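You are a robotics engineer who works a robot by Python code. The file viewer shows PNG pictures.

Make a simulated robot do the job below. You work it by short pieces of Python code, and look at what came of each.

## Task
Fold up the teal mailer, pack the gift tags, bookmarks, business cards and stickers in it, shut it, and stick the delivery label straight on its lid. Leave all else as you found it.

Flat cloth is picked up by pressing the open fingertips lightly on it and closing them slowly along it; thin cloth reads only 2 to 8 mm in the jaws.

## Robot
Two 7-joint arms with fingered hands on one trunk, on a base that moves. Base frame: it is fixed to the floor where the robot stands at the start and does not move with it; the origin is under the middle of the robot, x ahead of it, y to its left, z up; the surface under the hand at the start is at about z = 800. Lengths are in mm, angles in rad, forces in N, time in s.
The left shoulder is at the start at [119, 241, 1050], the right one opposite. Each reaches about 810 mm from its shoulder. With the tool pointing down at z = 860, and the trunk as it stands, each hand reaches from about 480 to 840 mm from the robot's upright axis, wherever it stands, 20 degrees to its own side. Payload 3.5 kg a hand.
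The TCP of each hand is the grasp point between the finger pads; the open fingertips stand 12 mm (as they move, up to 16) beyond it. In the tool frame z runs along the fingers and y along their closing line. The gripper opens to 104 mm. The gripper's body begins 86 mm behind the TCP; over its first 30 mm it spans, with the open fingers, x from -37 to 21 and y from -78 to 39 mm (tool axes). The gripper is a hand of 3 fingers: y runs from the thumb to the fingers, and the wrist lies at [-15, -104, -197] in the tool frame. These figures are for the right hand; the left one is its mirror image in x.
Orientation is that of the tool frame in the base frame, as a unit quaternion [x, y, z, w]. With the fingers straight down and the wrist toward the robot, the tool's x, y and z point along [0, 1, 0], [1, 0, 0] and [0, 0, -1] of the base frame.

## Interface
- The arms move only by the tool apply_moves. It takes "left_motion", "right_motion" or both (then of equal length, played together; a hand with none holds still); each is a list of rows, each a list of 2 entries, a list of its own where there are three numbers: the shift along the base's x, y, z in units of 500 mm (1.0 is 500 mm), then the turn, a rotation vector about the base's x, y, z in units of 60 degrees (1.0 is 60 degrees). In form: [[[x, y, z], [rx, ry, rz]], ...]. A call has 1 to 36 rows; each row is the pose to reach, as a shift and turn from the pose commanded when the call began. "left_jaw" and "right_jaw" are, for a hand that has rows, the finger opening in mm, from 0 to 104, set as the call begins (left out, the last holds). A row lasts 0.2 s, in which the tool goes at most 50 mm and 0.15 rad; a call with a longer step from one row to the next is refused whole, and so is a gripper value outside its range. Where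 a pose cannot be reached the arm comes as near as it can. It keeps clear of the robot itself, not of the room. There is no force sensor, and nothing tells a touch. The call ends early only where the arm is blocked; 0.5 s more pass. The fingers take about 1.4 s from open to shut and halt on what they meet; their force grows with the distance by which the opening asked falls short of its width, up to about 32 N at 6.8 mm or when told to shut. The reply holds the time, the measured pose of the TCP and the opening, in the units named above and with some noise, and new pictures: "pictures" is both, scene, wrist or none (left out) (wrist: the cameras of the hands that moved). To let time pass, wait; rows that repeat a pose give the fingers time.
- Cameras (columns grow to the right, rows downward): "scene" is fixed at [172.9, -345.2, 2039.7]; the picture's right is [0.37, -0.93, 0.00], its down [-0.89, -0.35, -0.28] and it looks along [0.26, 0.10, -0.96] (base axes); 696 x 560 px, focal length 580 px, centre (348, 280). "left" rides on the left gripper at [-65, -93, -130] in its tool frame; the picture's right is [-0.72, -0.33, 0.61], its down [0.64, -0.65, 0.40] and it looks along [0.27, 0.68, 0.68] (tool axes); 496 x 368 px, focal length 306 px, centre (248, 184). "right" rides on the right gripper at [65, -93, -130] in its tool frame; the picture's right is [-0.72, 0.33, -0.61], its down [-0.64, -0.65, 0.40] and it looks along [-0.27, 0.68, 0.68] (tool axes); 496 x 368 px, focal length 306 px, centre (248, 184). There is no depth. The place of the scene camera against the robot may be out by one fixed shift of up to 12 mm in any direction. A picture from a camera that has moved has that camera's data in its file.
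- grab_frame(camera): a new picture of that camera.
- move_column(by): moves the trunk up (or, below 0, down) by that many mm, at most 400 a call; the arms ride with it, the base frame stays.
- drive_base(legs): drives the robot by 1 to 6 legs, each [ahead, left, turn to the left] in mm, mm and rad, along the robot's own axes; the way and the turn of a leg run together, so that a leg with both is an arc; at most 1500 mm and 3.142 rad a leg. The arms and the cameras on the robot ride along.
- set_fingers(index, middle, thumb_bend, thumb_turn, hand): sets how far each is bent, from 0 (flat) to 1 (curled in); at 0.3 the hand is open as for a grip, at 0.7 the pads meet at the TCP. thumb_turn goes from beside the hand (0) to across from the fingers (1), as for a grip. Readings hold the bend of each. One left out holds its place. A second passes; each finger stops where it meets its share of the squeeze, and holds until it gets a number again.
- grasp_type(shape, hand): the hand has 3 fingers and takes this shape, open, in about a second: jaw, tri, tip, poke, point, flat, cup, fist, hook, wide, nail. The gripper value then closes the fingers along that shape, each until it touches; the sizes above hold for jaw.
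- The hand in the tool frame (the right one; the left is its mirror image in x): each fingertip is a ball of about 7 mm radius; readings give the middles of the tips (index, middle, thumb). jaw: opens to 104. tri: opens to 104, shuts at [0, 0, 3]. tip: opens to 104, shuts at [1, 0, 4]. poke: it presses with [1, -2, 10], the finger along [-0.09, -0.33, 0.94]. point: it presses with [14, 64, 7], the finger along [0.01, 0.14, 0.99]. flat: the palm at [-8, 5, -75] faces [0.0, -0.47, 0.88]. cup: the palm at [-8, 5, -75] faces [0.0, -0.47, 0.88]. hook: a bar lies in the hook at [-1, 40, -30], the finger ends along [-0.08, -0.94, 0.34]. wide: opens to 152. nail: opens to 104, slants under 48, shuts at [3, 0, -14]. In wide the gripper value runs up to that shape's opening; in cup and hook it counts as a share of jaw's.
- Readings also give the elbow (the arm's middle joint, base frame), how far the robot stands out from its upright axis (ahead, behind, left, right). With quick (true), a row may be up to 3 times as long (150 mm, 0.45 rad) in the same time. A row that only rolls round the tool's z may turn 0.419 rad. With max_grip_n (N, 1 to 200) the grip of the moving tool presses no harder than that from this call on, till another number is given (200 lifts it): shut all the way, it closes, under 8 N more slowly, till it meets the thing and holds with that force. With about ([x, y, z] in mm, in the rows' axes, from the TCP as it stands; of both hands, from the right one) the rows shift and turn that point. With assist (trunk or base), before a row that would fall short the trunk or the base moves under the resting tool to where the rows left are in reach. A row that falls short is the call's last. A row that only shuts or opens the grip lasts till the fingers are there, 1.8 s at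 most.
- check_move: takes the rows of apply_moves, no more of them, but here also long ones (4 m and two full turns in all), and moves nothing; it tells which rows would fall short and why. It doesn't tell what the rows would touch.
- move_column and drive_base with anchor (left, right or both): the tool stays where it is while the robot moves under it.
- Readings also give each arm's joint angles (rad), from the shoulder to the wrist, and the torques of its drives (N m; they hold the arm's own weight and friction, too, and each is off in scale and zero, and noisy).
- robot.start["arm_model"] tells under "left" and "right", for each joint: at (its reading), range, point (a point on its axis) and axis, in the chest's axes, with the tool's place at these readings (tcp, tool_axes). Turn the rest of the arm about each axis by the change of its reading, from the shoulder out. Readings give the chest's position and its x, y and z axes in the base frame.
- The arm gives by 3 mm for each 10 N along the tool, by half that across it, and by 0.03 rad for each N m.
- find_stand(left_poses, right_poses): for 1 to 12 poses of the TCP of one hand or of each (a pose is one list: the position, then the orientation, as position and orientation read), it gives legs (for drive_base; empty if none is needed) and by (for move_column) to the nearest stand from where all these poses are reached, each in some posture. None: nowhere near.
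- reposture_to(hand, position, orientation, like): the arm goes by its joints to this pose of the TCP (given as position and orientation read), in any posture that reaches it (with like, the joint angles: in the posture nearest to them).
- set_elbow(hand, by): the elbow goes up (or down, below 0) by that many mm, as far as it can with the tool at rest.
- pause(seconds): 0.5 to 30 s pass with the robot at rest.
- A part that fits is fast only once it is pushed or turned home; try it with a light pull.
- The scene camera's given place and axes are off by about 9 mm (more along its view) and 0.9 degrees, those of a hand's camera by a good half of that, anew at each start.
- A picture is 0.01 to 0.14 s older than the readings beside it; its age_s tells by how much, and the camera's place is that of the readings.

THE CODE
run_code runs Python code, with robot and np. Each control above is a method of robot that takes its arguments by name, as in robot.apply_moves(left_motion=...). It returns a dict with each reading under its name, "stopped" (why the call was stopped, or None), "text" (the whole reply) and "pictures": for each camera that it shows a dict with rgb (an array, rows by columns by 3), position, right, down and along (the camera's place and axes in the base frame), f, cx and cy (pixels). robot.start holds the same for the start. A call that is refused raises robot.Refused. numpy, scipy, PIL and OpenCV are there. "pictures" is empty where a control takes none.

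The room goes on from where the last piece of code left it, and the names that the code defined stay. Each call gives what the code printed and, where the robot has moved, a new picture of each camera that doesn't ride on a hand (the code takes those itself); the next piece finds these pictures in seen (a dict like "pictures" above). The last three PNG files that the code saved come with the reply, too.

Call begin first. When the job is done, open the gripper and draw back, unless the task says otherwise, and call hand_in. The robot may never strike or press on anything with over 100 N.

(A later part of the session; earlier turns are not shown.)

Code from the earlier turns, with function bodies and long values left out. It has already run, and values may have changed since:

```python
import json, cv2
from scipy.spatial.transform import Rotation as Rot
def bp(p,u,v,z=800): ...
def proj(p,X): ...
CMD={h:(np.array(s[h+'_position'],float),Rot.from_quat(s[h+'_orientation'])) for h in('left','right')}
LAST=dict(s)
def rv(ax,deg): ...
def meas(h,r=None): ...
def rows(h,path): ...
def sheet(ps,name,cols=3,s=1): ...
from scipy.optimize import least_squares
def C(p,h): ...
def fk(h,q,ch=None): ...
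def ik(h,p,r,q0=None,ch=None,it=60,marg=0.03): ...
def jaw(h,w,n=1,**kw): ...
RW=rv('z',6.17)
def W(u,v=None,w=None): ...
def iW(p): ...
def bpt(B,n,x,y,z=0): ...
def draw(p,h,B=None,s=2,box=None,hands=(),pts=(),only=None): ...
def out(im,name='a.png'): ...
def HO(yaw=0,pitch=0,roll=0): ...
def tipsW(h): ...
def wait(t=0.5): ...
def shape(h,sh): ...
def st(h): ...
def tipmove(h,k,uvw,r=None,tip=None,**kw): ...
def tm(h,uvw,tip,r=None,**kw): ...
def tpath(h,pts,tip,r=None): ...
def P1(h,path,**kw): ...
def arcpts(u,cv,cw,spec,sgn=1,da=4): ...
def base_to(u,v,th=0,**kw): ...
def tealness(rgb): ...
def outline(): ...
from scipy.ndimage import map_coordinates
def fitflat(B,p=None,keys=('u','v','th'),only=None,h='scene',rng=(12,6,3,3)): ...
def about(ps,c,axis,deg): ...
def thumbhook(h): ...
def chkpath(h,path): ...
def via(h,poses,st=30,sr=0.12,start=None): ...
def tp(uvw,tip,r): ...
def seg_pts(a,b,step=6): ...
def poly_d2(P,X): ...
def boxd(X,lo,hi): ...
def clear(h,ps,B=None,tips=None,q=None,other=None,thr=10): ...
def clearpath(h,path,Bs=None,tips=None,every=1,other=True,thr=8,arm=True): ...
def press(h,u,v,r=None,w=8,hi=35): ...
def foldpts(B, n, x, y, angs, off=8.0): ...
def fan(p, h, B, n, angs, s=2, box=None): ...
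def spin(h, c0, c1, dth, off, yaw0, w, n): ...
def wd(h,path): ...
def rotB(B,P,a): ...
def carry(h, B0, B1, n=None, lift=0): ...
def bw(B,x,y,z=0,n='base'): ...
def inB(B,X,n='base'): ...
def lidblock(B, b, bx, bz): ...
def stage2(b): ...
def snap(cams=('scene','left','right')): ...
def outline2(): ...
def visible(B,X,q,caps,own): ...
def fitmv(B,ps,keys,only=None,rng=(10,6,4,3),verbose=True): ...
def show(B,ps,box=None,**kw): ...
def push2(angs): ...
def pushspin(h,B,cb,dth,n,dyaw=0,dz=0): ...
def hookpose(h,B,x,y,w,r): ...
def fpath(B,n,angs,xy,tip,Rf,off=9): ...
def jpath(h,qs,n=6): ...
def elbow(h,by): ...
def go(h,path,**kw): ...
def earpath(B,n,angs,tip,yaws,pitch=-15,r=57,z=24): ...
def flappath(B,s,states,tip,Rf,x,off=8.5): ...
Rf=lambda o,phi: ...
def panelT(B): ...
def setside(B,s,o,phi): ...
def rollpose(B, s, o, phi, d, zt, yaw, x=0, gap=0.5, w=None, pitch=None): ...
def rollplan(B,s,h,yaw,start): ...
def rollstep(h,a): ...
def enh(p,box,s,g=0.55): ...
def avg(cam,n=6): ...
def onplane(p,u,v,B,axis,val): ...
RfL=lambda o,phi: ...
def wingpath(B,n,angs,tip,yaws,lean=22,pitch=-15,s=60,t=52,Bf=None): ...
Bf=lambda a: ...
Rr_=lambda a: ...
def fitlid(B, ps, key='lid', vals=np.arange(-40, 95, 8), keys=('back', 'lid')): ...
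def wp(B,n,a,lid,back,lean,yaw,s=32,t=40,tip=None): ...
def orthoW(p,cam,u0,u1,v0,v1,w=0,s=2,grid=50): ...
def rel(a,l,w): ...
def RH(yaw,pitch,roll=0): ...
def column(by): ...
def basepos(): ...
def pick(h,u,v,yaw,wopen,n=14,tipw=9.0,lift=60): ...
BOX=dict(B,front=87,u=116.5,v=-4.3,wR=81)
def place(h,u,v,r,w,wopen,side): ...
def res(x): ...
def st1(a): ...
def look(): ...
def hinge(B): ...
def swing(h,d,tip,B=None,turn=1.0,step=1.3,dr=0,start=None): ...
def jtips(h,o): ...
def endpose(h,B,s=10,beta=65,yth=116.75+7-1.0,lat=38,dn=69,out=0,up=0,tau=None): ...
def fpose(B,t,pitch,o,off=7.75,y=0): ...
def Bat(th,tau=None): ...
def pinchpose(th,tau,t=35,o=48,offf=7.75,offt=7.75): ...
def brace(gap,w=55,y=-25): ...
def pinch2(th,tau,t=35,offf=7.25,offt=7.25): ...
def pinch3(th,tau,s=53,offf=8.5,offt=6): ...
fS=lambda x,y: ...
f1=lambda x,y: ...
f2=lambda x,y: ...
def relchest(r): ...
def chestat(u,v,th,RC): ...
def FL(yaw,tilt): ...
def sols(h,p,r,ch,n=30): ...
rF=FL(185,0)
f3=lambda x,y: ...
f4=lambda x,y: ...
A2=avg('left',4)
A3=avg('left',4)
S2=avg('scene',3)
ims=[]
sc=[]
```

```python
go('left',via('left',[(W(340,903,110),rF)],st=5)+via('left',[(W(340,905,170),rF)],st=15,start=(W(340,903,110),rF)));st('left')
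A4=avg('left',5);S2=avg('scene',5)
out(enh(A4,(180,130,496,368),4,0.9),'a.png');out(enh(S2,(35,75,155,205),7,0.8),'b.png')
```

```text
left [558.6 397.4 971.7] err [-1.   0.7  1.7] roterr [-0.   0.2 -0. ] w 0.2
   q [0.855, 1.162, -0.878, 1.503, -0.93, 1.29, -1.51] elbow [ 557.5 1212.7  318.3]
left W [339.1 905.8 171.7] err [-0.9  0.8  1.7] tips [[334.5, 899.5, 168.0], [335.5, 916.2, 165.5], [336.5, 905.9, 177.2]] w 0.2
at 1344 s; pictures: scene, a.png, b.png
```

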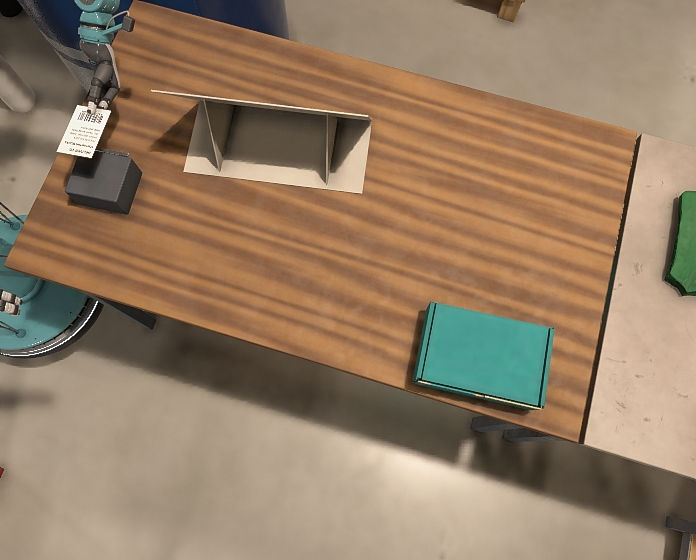

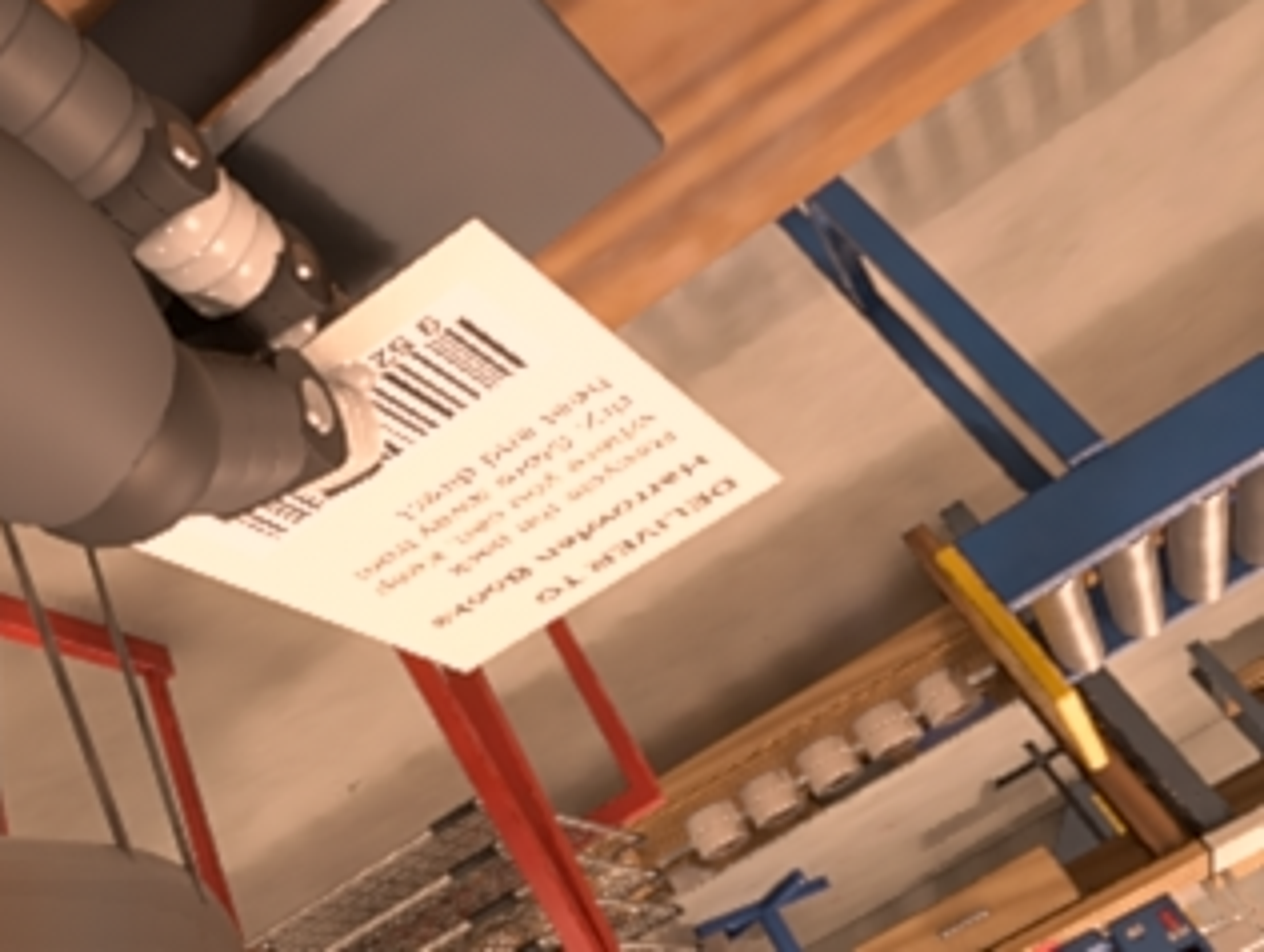

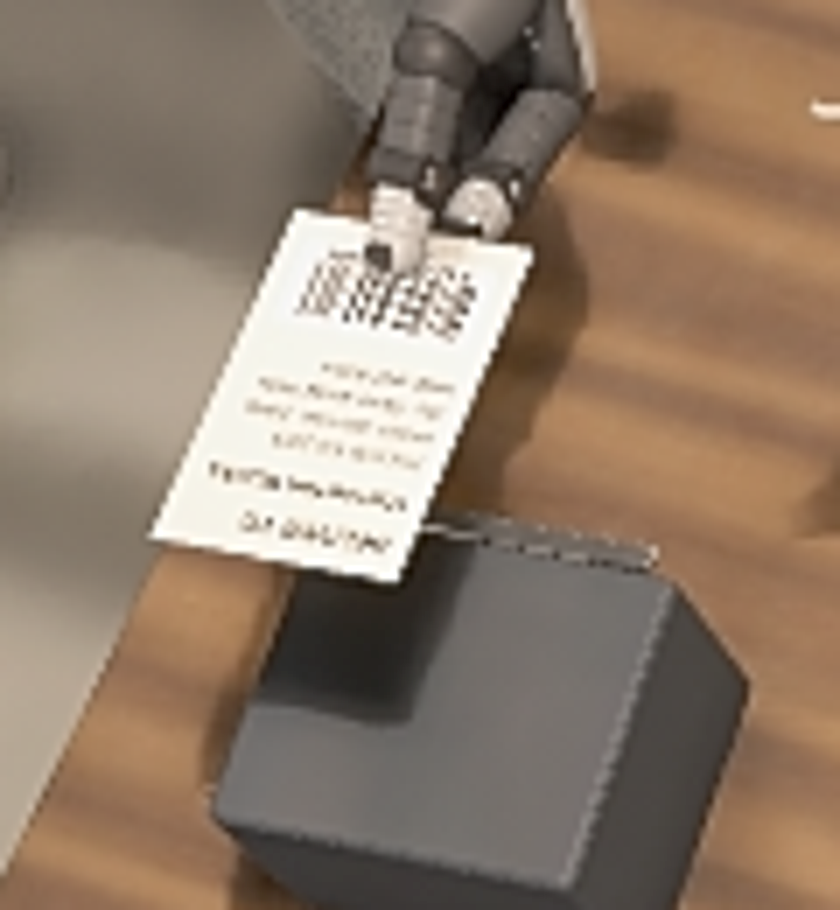

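```python
LW,LL=76.8,115.0
LC=np.array([[-LW/2,0,-LL/2],[-LW/2,0,LL/2],[LW/2,0,LL/2],[LW/2,0,-LL/2]])
def labpose(x,tool): 
    p,r=tool;return p+r.apply(x[:3]),r*Rot.from_rotvec(np.radians(x[3:6]))
def labedges(P,R_,ps,rng,caps=True):
    tt=np.linspace(0.06,0.94,16);M=np.concatenate([LC[i]+(LC[(i+1)%4]-LC[i])*tt[:,None] for i in range(4)]);E=np.concatenate([np.tile(LC[(i+1)%4]-LC[i],(16,1)) for i in range(4)])/100
    obs=[]
    for p in ps:
        q=C(p,p['cam']);X=P+R_.apply(M);a=proj(q,X);b=proj(q,X+R_.apply(E));tn=b-a;tn/=np.linalg.norm(tn,axis=1)[:,None];nr=tn[:,::-1]*[1,-1]
        cen=proj(q,P);nr*=np.sign(((a-cen)*nr).sum(1))[:,None]
        g=cv2.GaussianBlur(p['rgb'].astype(np.float32),(0,0),0.5);g=g.min(2) if p['cam']!='left' else g[...,1:].mean(2)
        Rr=rng*(0.5 if p['cam']=='scene' else 1);t=np.arange(-Rr-1,Rr+1.01,0.2);xy=a[:,None]+t[None,:,None]*nr[:,None]
        pr=map_coordinates(g,[xy[...,1]-.5,xy[...,0]-.5],order=1,mode='nearest');d=pr[:,:-10]-pr[:,10:];k=d.argmax(1)
        H_,W_=g.shape;ok=(d.max(1)>22)&(a[:,0]>3)&(a[:,0]<W_-3)&(a[:,1]>3)&(a[:,1]<H_-3)
        sc=np.linalg.norm(X-q['position'],axis=1)/q['f']
        obs.append((q,ok,(a+nr*t[k+5][:,None])[ok],nr[ok],(sc/np.sqrt(sc**2*0.3+0.5))[ok]))
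    return M,obs
def fitlab(x,ps,tool,rng=(10,5,3),pinch=True,verbose=True):
    x=np.array(x,float)
    for R0 in rng:
        M,obs=labedges(*labpose(x,tool),ps,R0)
        def res(y):
            P,R_=labpose(y,tool);X=P+R_.apply(M)
            o=[((proj(q,X[ok])-tg)*nr).sum(1)*w for q,ok,tg,nr,w in obs]
            if pinch: o.append([Rot.from_rotvec(np.radians(y[3:6])).inv().apply(np.array([0,-0.3,3.3])-y[:3])[1]*1.0])
            return np.concatenate(o+[(y-x)*0.03])
        r=least_squares(res,x,loss='cauchy',f_scale=max(0.6,R0/5));x=r.x
    if verbose: print('label',x.round(1),'n',[int(o[1].sum()) for o in obs],'med',np.median(np.abs(r.fun)).round(2))
    return x
def drawlab(p,P,R_,s=3,box=None,extra=None):
    q=C(p,p['cam']);box=box or (0,0,p['rgb'].shape[1],p['rgb'].shape[0]);im=enh(p,box,s,0.8).copy()
    for X,col in[(P+R_.apply(LC),(255,0,0))]+([(extra,(0,0,255))] if extra is not None else []):
        uv=(proj(q,X)-box[:2])*s;cv2.polylines(im,[uv.round().astype(np.int32)],True,col,1,cv2.LINE_AA)
    return im
XL=fitlab([0,-3,49,3,0,-5],[A4],A4['tool']);XL2=fitlab(XL,[A4,S2],A4['tool'])
A2['cam']='left';X0=fitlab([0,0,48,0,0,0],[A3],A3['tool'])
out(drawlab(A4,*labpose(XL,A4['tool']),4,(180,130,496,368)),'a.png');out(drawlab(S2,*labpose(XL,A4['tool']),7,(35,75,155,205)),'b.png')
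```

```text
label [-0.1 -2.2 49.1  3.1  0.5  3.5] n [52] med 0.07
label [-0.3 -3.1 47.4  2.8  0.6  3.8] n [52, 60] med 0.29
label [ 2.6 -0.1 49.1 -0.1  0.5 -0.1] n [52] med 0.1
at 1344 s; pictures: a.png, b.png
```

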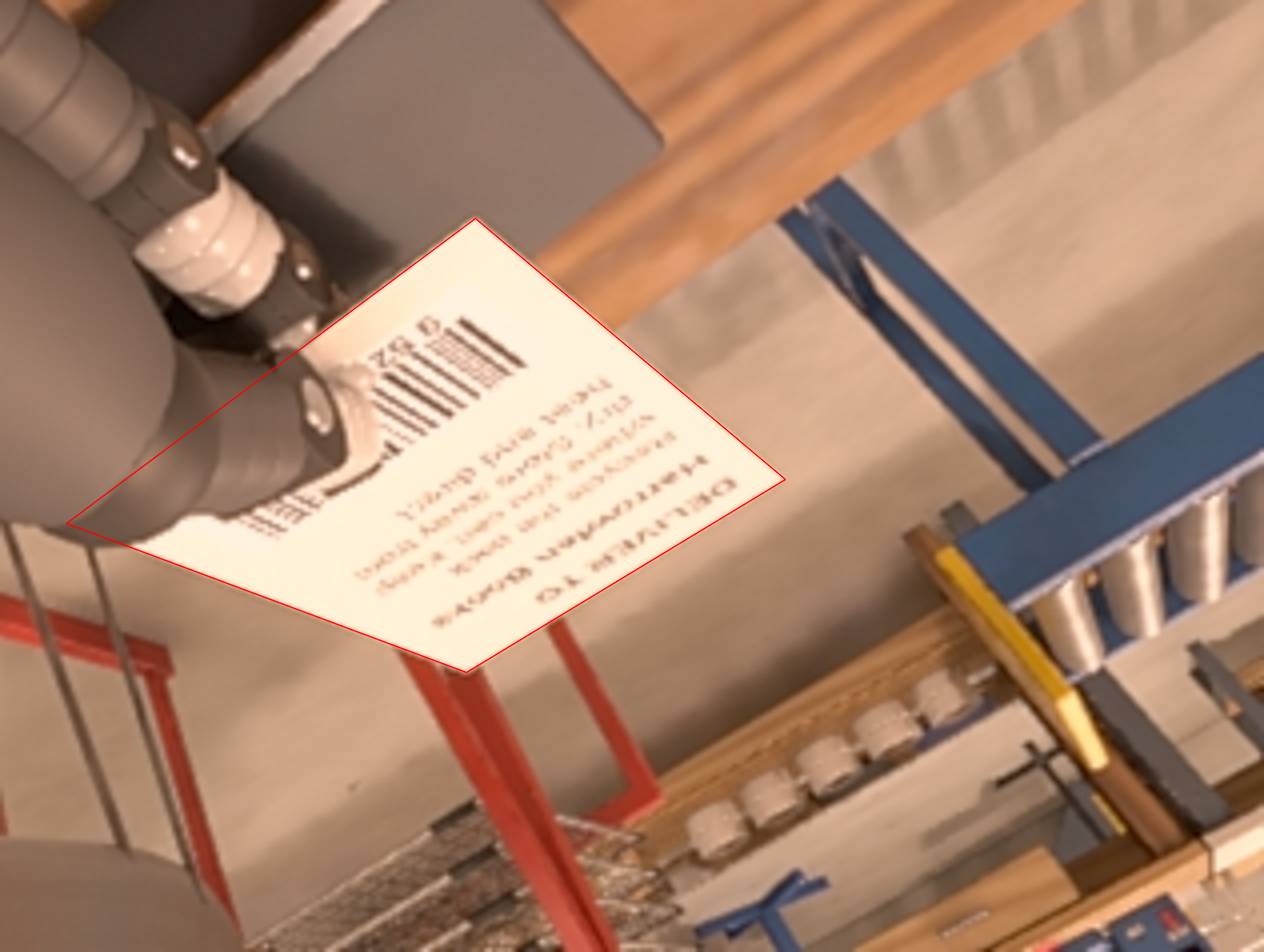

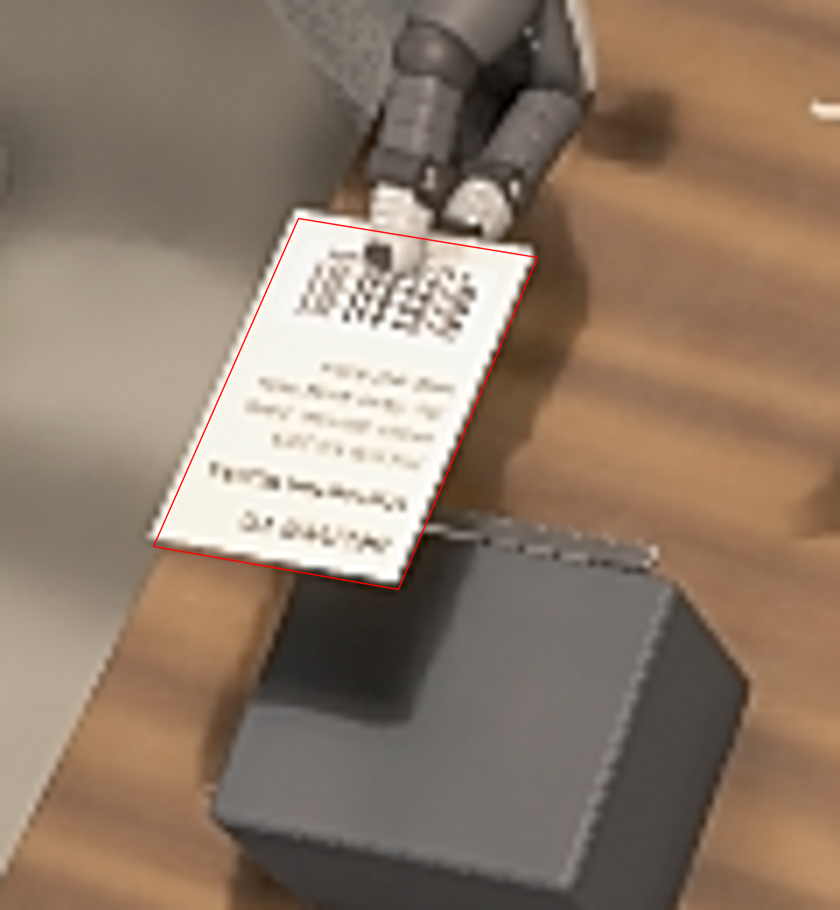

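```python
go('left',via('left',[(W(320,905,230),rF)],st=15))
base_to(-110,1325,-62)
base_to(-175,1275,-35)
base_to(-337,896,0)
print(iW(meas('left')[0]),iW(LAST['left_elbow']))
A5=avg('left',2);fitlab(XL,[A5],A5['tool'])
base_to(-415,-110,0)
A5=avg('left',2);fitlab(XL,[A5],A5['tool']);st('left');st('right');print(LAST['left_joint angles'])
```

```text
left [ 540.4  395.2 1029.8] err [ 0.7  0.6 -0.2] roterr [ 0.1  0.1 -0.1] w 0.2
   q [0.944, 1.197, -0.841, 1.635, -0.932, 1.309, -1.33] elbow [ 561.6 1212.8  333.1]
drive None [71.1, 766.3, -0.981] [562.0, 240.0, 581.0, 527.0]
base W [-105.9 1325.     0. ] -62.37715970233376
drive None [5.6, 706.3, -0.491] [562.0, 240.0, 581.0, 527.0]
base W [-177.5 1272.3    0. ] -34.30222774092342
drive None [-110.7, 318.6, 0.106] [562.0, 240.0, 581.0, 527.0]
base W [-334.8  899.4    0. ] -0.09664737161327422
[ 124.8 1149.7  232.7] [-165.6 1414.4  333.3]
label [ 1.3 -0.5 48.5  3.7  1.4  1.7] n [52] med 0.06
drive None [-79.2, -695.7, 0.105] [562.0, 240.0, 581.0, 527.0]
base W [-412.5 -112.4    0. ] -0.1539431511263566
label [ 0.2 -3.6 49.2  4.2 -1.   1.9] n [54] med 0.07
left W [ 48.6 139.9 230.7] err [0. 0. 0.] tips [[54.7, 135.5, 226.9], [37.7, 136.8, 225.0], [48.9, 137.1, 237.9]] w 0.2
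right W [  89.3 -285.7  290.4] err [0. 0. 0.] tips [[128.3, -272.5, 301.3], [131.8, -288.7, 301.2], [50.7, -292.6, 272.7]] w 70.2
[0.942, 1.196, -0.841, 1.634, -0.93, 1.309, -1.332]
at 1360 s; pictures: scene
```

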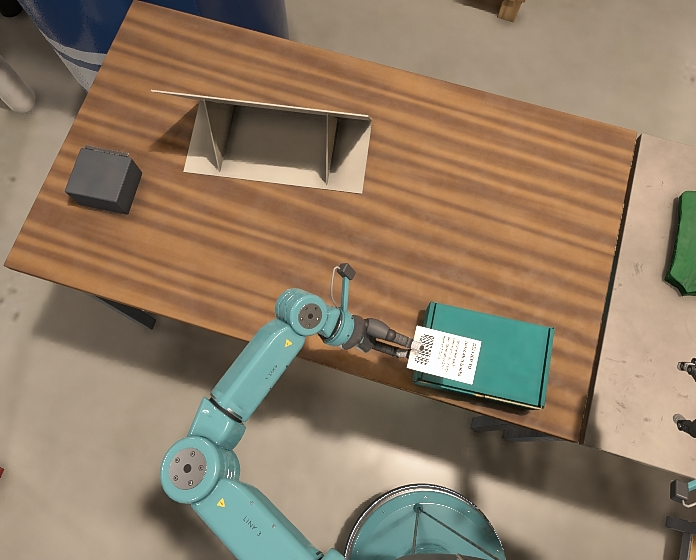

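```python
y0=-85+0
print(np.degrees((FL(-89,0)*CMD['left'][1].inv()).magnitude()))
pth=via('left',[(W(80,110,225),FL(-60,4)),(W(95,50,205),FL(-30,12)),(W(65,-28,175),FL(4.2,23))],st=15,sr=0.07)
print(wd('left',pth),len(pth));c=robot.check_move(left_motion=rows('left',pth));print(c['text'])
q=LAST['left_joint angles']
for i,ps_ in enumerate(pth):
    q,e1,e2=ik('left',*ps_,q0=q)
    if i%3==0 or i==len(pth)-1: print(iW(ps_[0]),q.round(2),round(e1,1),iW(fk('left',q)[2][3]))
```

```text
0.21638347668157717
(291, 430) 25
every row is in reach
left fingertips at the last pose, as now bent (base frame): [[387.0, -555.0, 970.0], [389.0, -572.0, 970.0], [391.0, -560.0, 981.0]]
[ 52.5 136.1 230. ] [ 0.9  1.2 -0.8  1.7 -0.9  1.2 -1.3] 0.0 [-247.8  405.   336. ]
[ 64.3 124.9 227.8] [ 0.9  1.3 -0.9  1.8 -1.1  1.  -1. ] 0.0 [-261.1  411.7  344.9]
[ 76.1 113.7 225.7] [ 0.9  1.3 -0.9  2.  -1.3  0.8 -0.7] 0.0 [-266.   414.4  350.6]
[ 83.7  95.  220. ] [ 1.   1.3 -1.   2.1 -1.6  0.8 -0.2] 0.0 [-256.7  410.8  347.1]
[ 89.4  72.5 212.5] [ 1.   1.2 -1.   2.2 -2.   0.9  0.3] 0.0 [-230.6  395.9  328.9]
[ 95.  50. 205.] [ 1.   1.  -1.   2.3 -2.3  1.2  0.7] 0.0 [-192.3  365.3  302.9]
[ 85.  24. 195.] [ 1.1  0.8 -1.1  2.3 -2.5  1.5  1. ] 0.0 [-154.8  321.3  279.2]
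[ 75.  -2. 185.] [ 1.1  0.6 -1.1  2.2 -2.5  1.8  1.2] 0.0 [-123.   265.9  261.9]
[ 65. -28. 175.] [ 1.1  0.3 -1.2  2.1 -2.6  1.9  1.4] 0.0 [-103.6  207.2  250.6]
at 1360 s; pictures: scene
```

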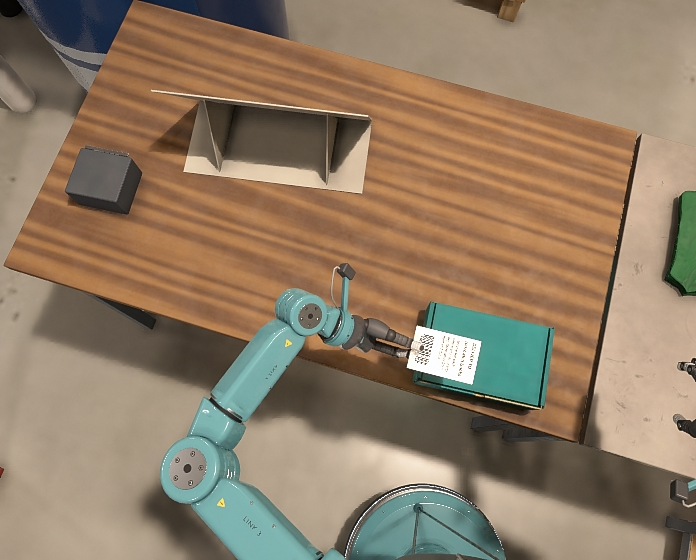

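```python
go('left',pth);st('left')
if LAST['left_joint angles'][5]>1.7: elbow('left',60)
A5=avg('left',5);S2=avg('scene',4);XL=fitlab(XL,[A5],A5['tool'])
def target(B):
    Rm,t=panelT(B)['base'];cen=bpt(B,'base',1.5,19.5,0);cen[2]=800+79
    fwd=-Rm[:,0];dn=np.array([0,0,-1.]);return cen,Rot.from_matrix(np.stack([np.cross(dn,fwd),dn,fwd],1))
TP,TR=target(BOX);print(iW(TP))
A5['caps']=[];im=draw(A5,'left',BOX,2.6);out(im,'a.png')
out(drawlab(A5,*labpose(XL,A5['tool']),2.6,extra=TP+TR.apply(LC)),'b.png')
out(drawlab(S2,*labpose(XL,A5['tool']),6,(395,280,575,430),extra=TP+TR.apply(LC)),'s.png')
```

```text
left [ 388.6 -561.7  975.9] err [ 2.2 -1.2  0.9] roterr [-0.  -0.2 -0.2] w 0.2
   q [1.189, 0.375, -1.281, 2.108, -2.496, 1.885, 1.503] elbow [-89.7 219.  274.1]
left W [ 67.  -29.5 175.9] err [ 2.  -1.5  0.9] tips [[69.4, -23.1, 170.6], [68.3, -40.4, 169.5], [72.5, -29.1, 180.3]] w 0.2
left elbow [-75.1 221.6 333.8] [1.428, 0.415, -1.511, 2.108, -2.328, 1.726, 1.684]
label [ 3.  -1.5 49.   3.6  1.7  0.5] n [53] med 0.03
[107.9 -26.8  79. ]
at 1367 s; pictures: scene, a.png, b.png, s.png
```

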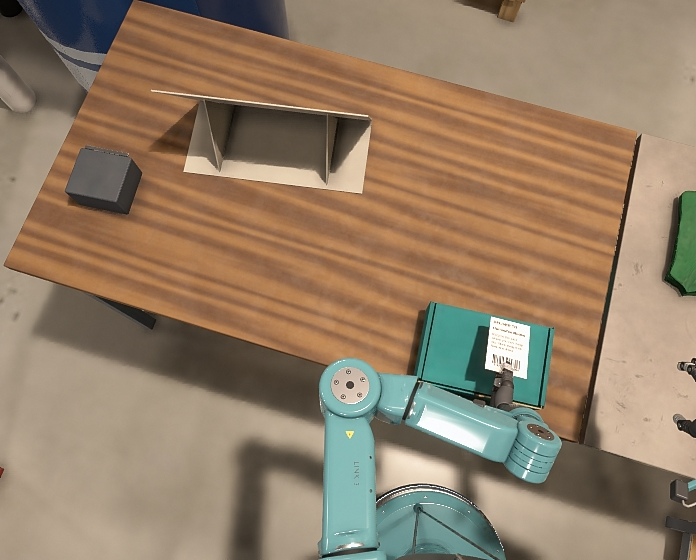

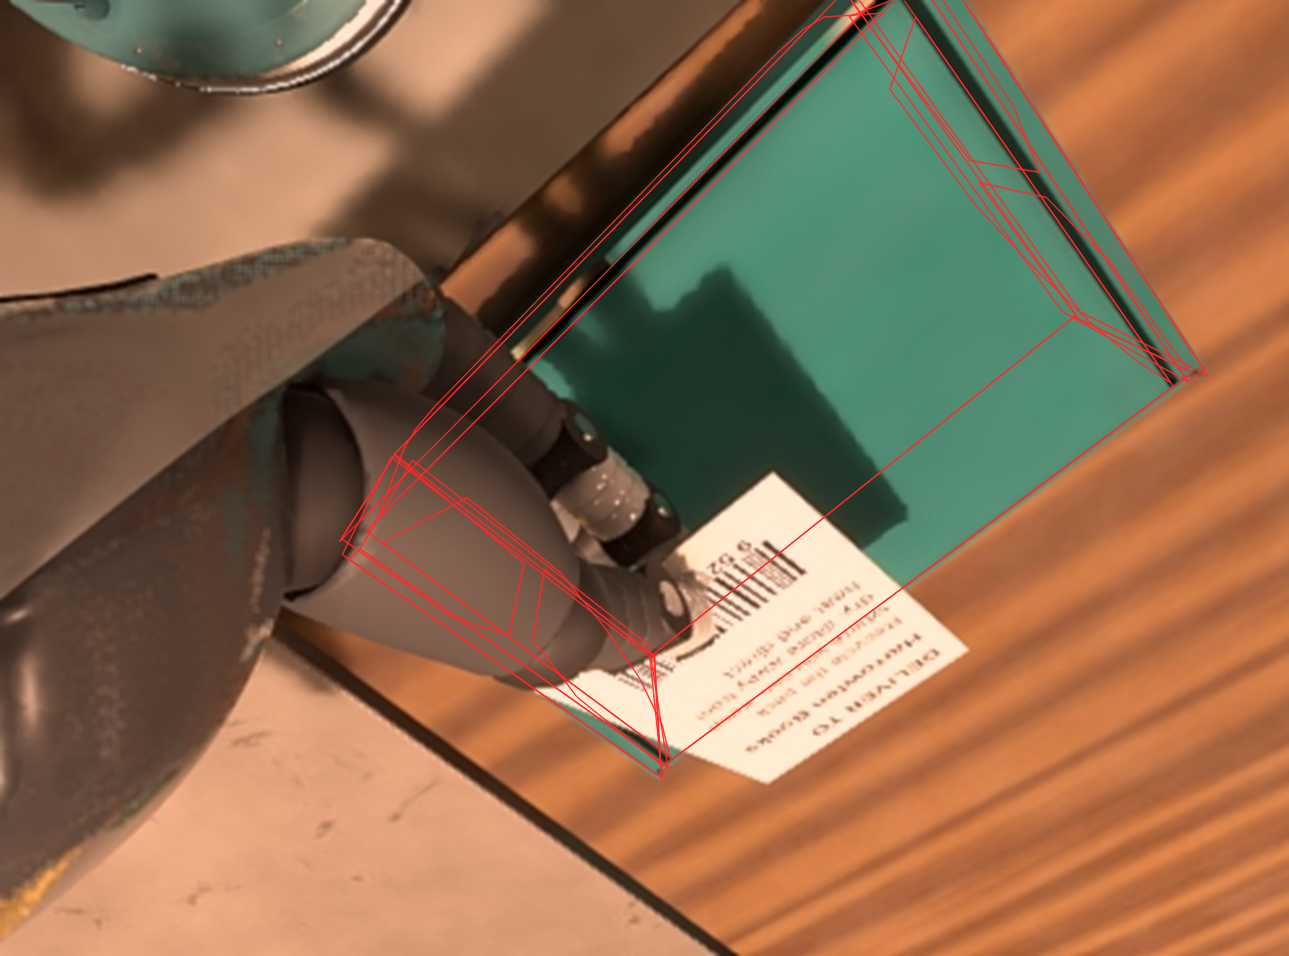

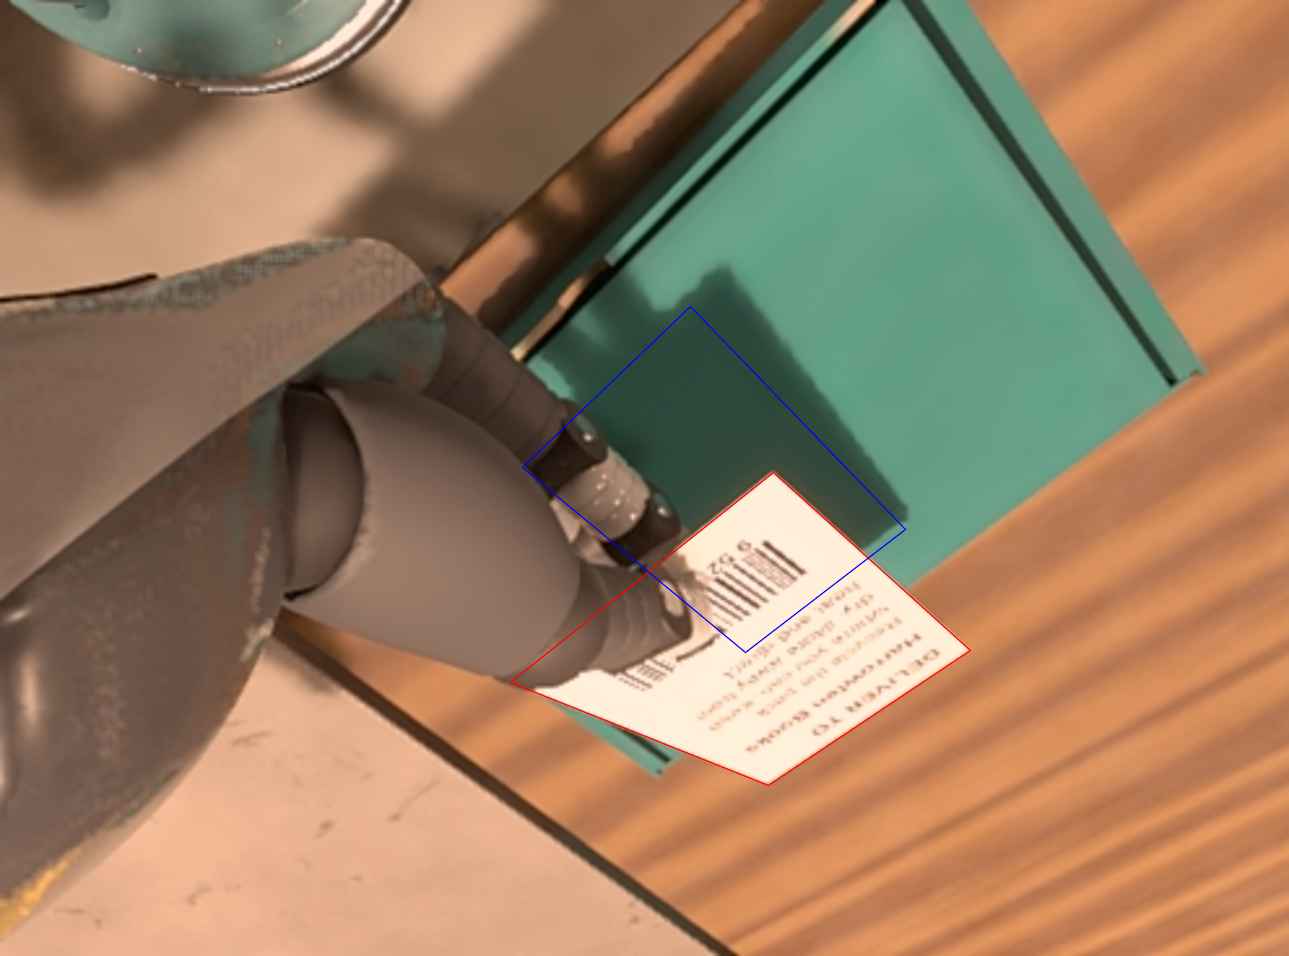

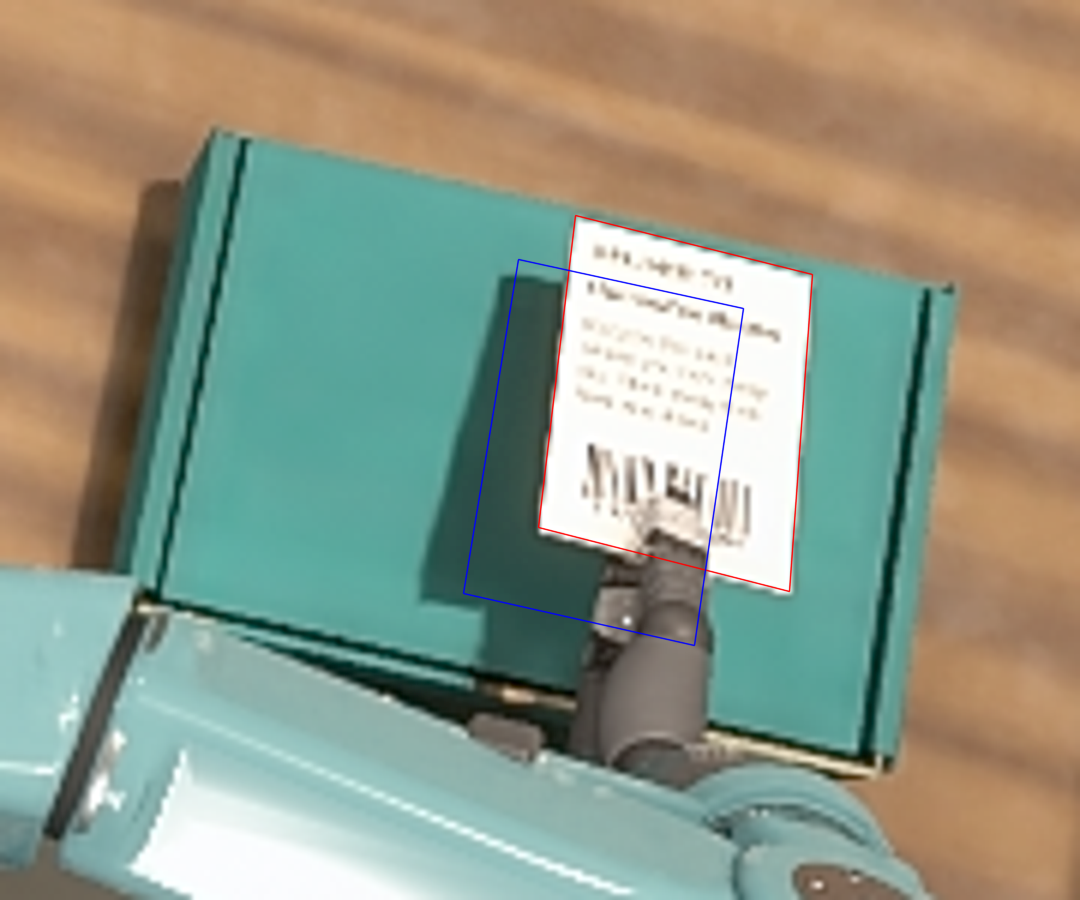

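```python
cs=C(S2,'scene');cl=C(A5,'left')
Q=np.array([iW(bp(cs,395+x/6,280+y/6,880.5)) for x,y in[(247,140),(926,288),(862,757),(158,598)]]);print(Q,Q.mean(0))
ang=lambda a,b:np.degrees(np.arctan2(*(b-a)[[1,0]]))
print(ang(Q[3],Q[0]),ang(Q[2],Q[1]),ang(Q[1],Q[0])-90,ang(Q[2],Q[3])-90)
Q2=np.array([iW(bp(cl,x/2.6,y/2.6,880.5)) for x,y in[(1174,383),(668,762),(905,2)]]);print(Q2,ang(Q2[1],Q2[0])-90,ang(Q2[2],Q2[0]))
def handfor(x,alpha,h,du=0,dv=0,dyaw=0,wl=79.3):
    R_=Rot.from_rotvec([0,0,np.radians(dyaw)])*TR;edge=TP+TR.apply([0,0,LL/2]);edge=edge+RW.apply([du,dv,0]);edge[2]=800+wl+h
    Rl=R_*rv('x',-alpha);P=edge-Rl.apply([0,0,LL/2]);r=Rl*Rot.from_rotvec(np.radians(x[3:6])).inv();return (P-r.apply(x[:3]),r)
e=handfor(XL,20,10);print(iW(e[0]),RW.inv().apply(e[1].apply([0,0,1])))
pth=via('left',[e],st=8,sr=0.04);clearpath('left',pth+[handfor(XL,20,0)],BOX,thr=25);print(chkpath('left',pth+[handfor(XL,20,0)]))
```

```text
[[ 175.6  113.9   80.5]
 [ 192.3 -118.1   80.5]
 [  33.8 -128.9   80.5]
 [  17.   103.3   80.5]] [104.7  -7.5  80.5]
3.8425495757507178 3.909862539670696 4.110016362382822 4.128056269833422
[[ 173.7  114.1   80.5]
 [ 191.8 -118.6   80.5]
 [  21.   100.9   80.5]] 4.436398263993809 4.947492959555624
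[ 65.8 -28.3 127.2] [ 0.9  0.1 -0.4]
left clear: {'f1-front': (13.6, 6), 'f1tip-front': (15.1, 6), 'f0-front': (18.1, 6), 'f1-lid': (18.1, 6), 'f1-tuck': (18.1, 6), 'f0tip-front': (19.6, 6), 'f1tip-lid': (19.6, 6), 'f1tip-tuck': (19.6, 6), 'f0-lid': (22.4, 6), 'f0-tuck': (22.4, 6), 'f0tip-lid': (23.9, 6), 'f0tip-tuck': (23.9, 6)}
True
at 1367 s; pictures: scene
```

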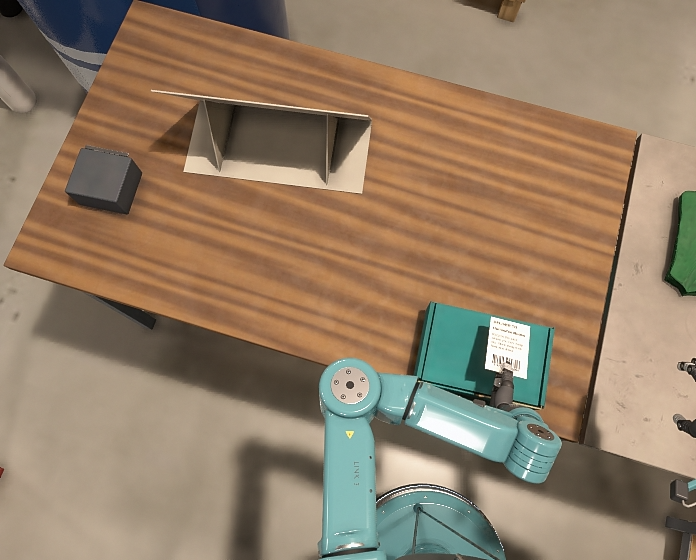

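```python
go('left',via('left',[handfor(XL,20,10,du=-1)],st=8,sr=0.04));st('left')
shape('right','poke');print(LAST['right_fingertips'])
PK=np.array(LAST['right_fingertips'])[0]
rR=HO(65,-5)
pth=via('right',[(W(130,-230,230),HO(40,-12)),tp([165,-110,150],PK,rR)],st=20)
print(wd('right',pth+[tp([158,-24,86],PK,rR)]),chkpath('right',pth+via('right',[tp([158,-24,86],PK,rR)],start=pth[-1])))
clearpath('right',pth+via('right',[tp([158,-24,90],PK,rR)],start=pth[-1]),BOX,thr=40)
go('right',pth);st('right')
A5=avg('left',5);S2=avg('scene',4);R1=avg('right',4);XL=fitlab(XL,[A5],A5['tool'])
ex=TP+TR.apply(LC)
out(drawlab(A5,*labpose(XL,A5['tool']),2.6,extra=ex),'a.png');out(drawlab(R1,*labpose(XL,A5['tool']),2.6,extra=ex),'b.png')
out(drawlab(S2,*labpose(XL,A5['tool']),6,(395,280,575,430),extra=ex),'s.png')
```

```text
left [ 386.3 -560.6  928.3] err [-0.   0.2  1.1] roterr [-0.3 -0.1 -0. ] w 0.2
   q [1.342, 0.405, -1.58, 2.047, -2.436, 1.67, 1.716] elbow [-78.5 218.  306.6]
left W [ 64.9 -28.1 128.3] err [0.  0.2 1.1] tips [[67.0, -21.7, 122.9], [66.4, -39.0, 121.9], [70.4, -27.5, 132.6]] w 0.2
[[0.9, 11.7, 6.2], [-9.9, -3.0, -41.9], [36.3, 40.0, -31.1]]
(297, 522) True
right clear: {'f0tip-lid': (4.1, 15), 'f0tip-back': (22.4, 15), 'th-o_thtip': (37.1, 15)}
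right [ 491.5 -644.5  957.9] err [-0.1 -1.4  2.7] roterr [0.  0.2 0.2] w 0.0
   q [1.241, 0.321, -1.028, 1.335, 1.276, -1.115, -0.332] elbow [ -77.4 -426.3  291.9]
right W [ 160.4 -122.9  157.9] err [-0.2 -1.4  2.7] tips [[166.1, -110.3, 153.6], [165.8, -133.2, 205.0], [143.1, -73.7, 192.0]] w 0.0
label [ 0.3 -2.3 49.3  4.6 -1.4  3.5] n [52] med 0.08
at 1373 s; pictures: scene, a.png, b.png, s.png
```

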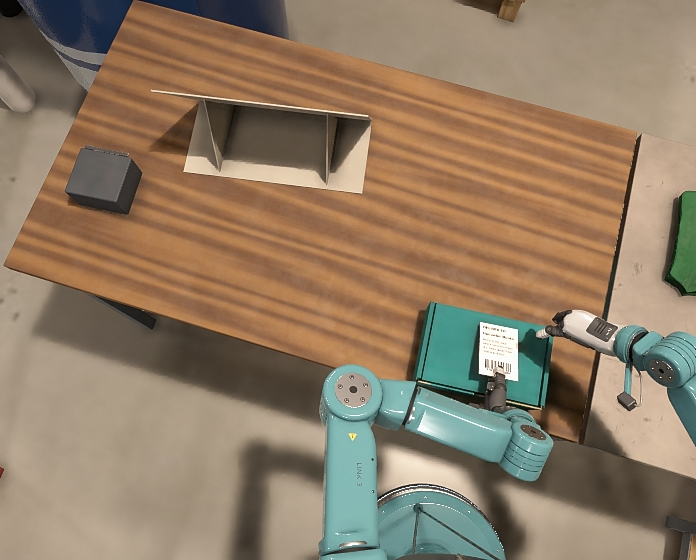

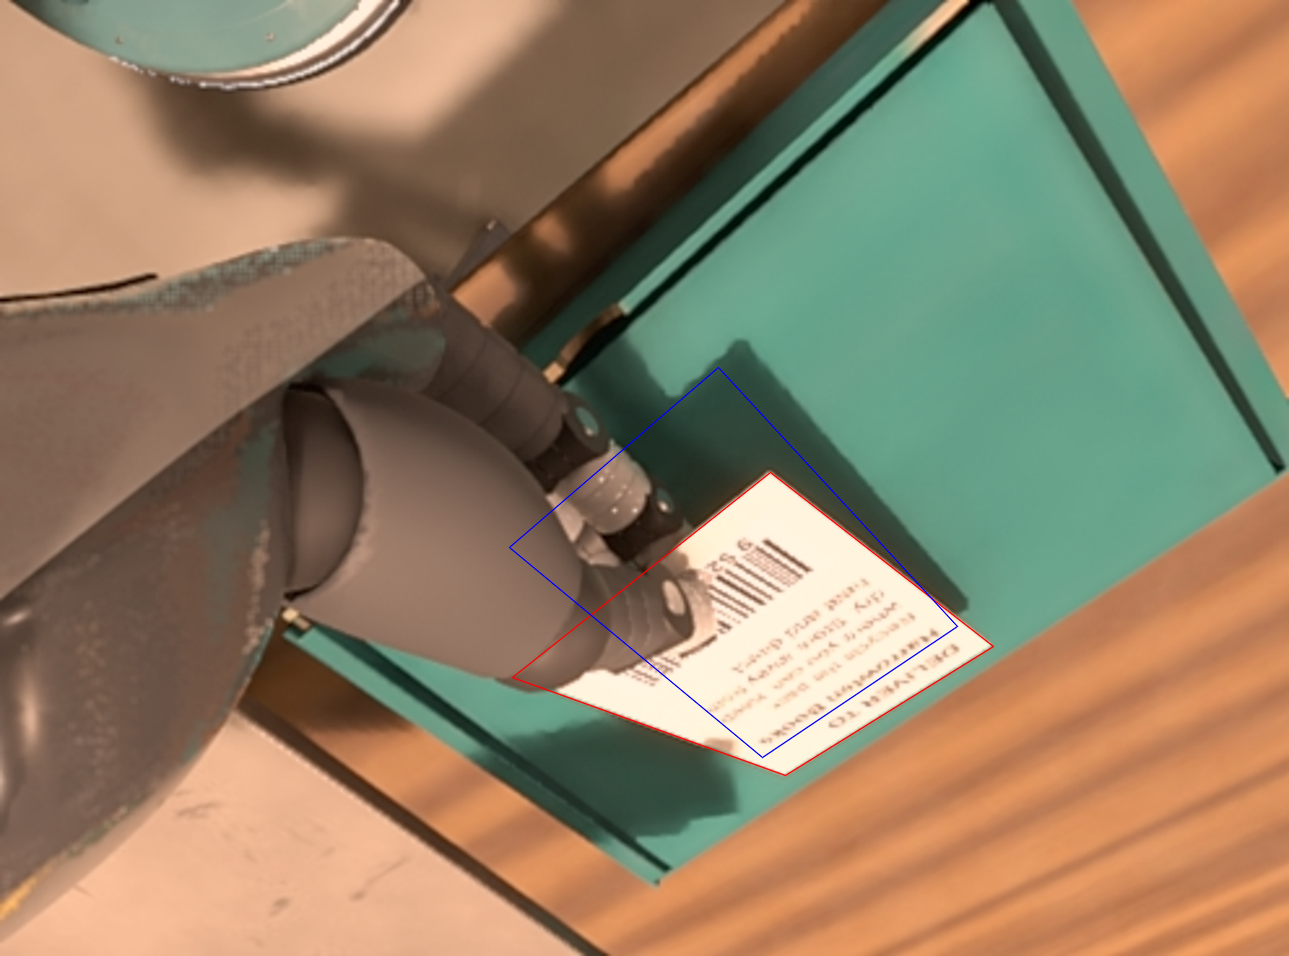

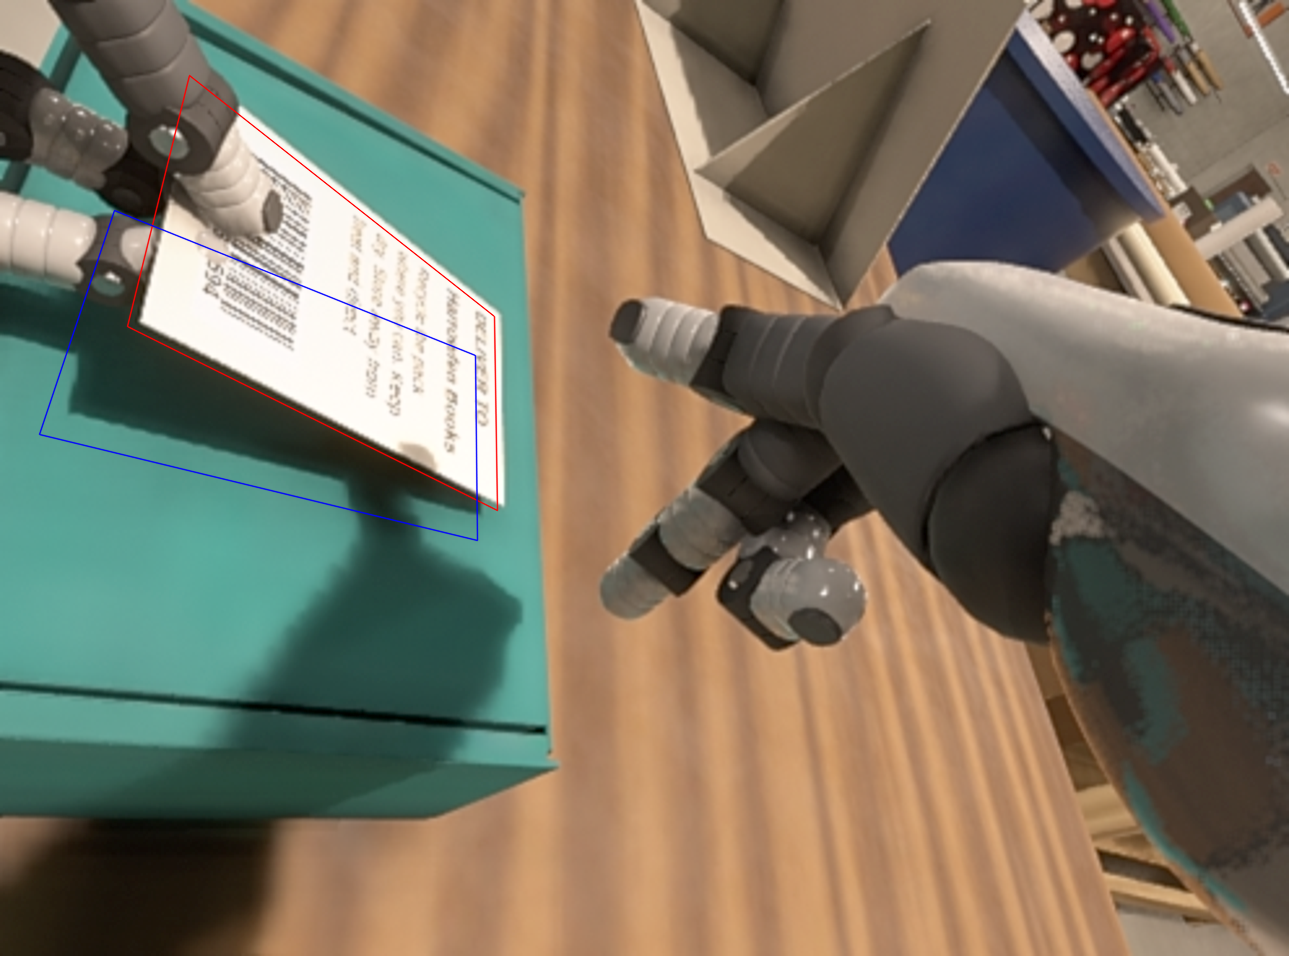

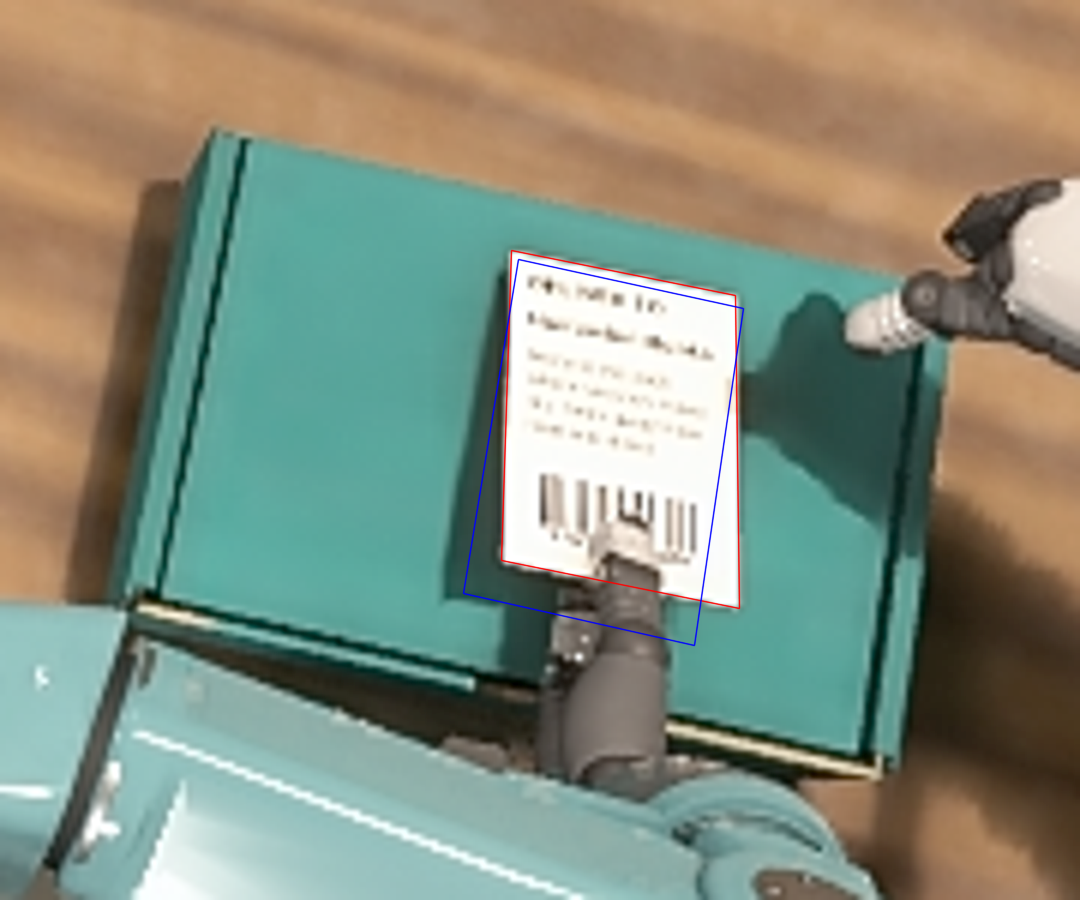

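```python
for i in range(5):
    wait(0.7);a=avg('left',2);XL=fitlab(XL,[a],a['tool'],rng=(5,3));print(LAST['left_fingertips'],LAST['left_bend'])
```

```text
label [ 0.3 -2.3 49.5  4.6 -1.4  3.5] n [52] med 0.07
[[-7.5, 3.3, 4.1], [9.5, 6.5, 3.2], [0.0, -6.2, 3.4]] [0.7, 0.7, 0.7, 1.0]
label [ 0.3 -2.4 49.3  4.5 -1.4  3.6] n [52] med 0.04
[[-7.5, 3.3, 4.1], [9.5, 6.5, 3.2], [0.0, -6.2, 3.4]] [0.7, 0.7, 0.7, 1.0]
label [ 0.3 -2.4 49.4  4.6 -1.4  3.5] n [52] med 0.06
[[-7.5, 3.3, 4.1], [9.5, 6.5, 3.2], [0.0, -6.2, 3.4]] [0.7, 0.7, 0.7, 1.0]
label [ 0.7 -2.2 49.1  4.3 -0.8  2.3] n [52] med 0.03
[[-7.5, 3.3, 4.1], [11.3, 5.4, 3.2], [-0.7, -6.2, 2.5]] [0.7, 0.71, 0.7, 1.0]
label [ 0.7 -2.3 49.1  4.3 -0.8  2.3] n [52] med 0.02
[[-7.5, 3.3, 4.1], [11.3, 5.4, 3.2], [-0.7, -6.2, 2.5]] [0.7, 0.71, 0.7, 1.0]
at 1376 s; pictures: scene
```

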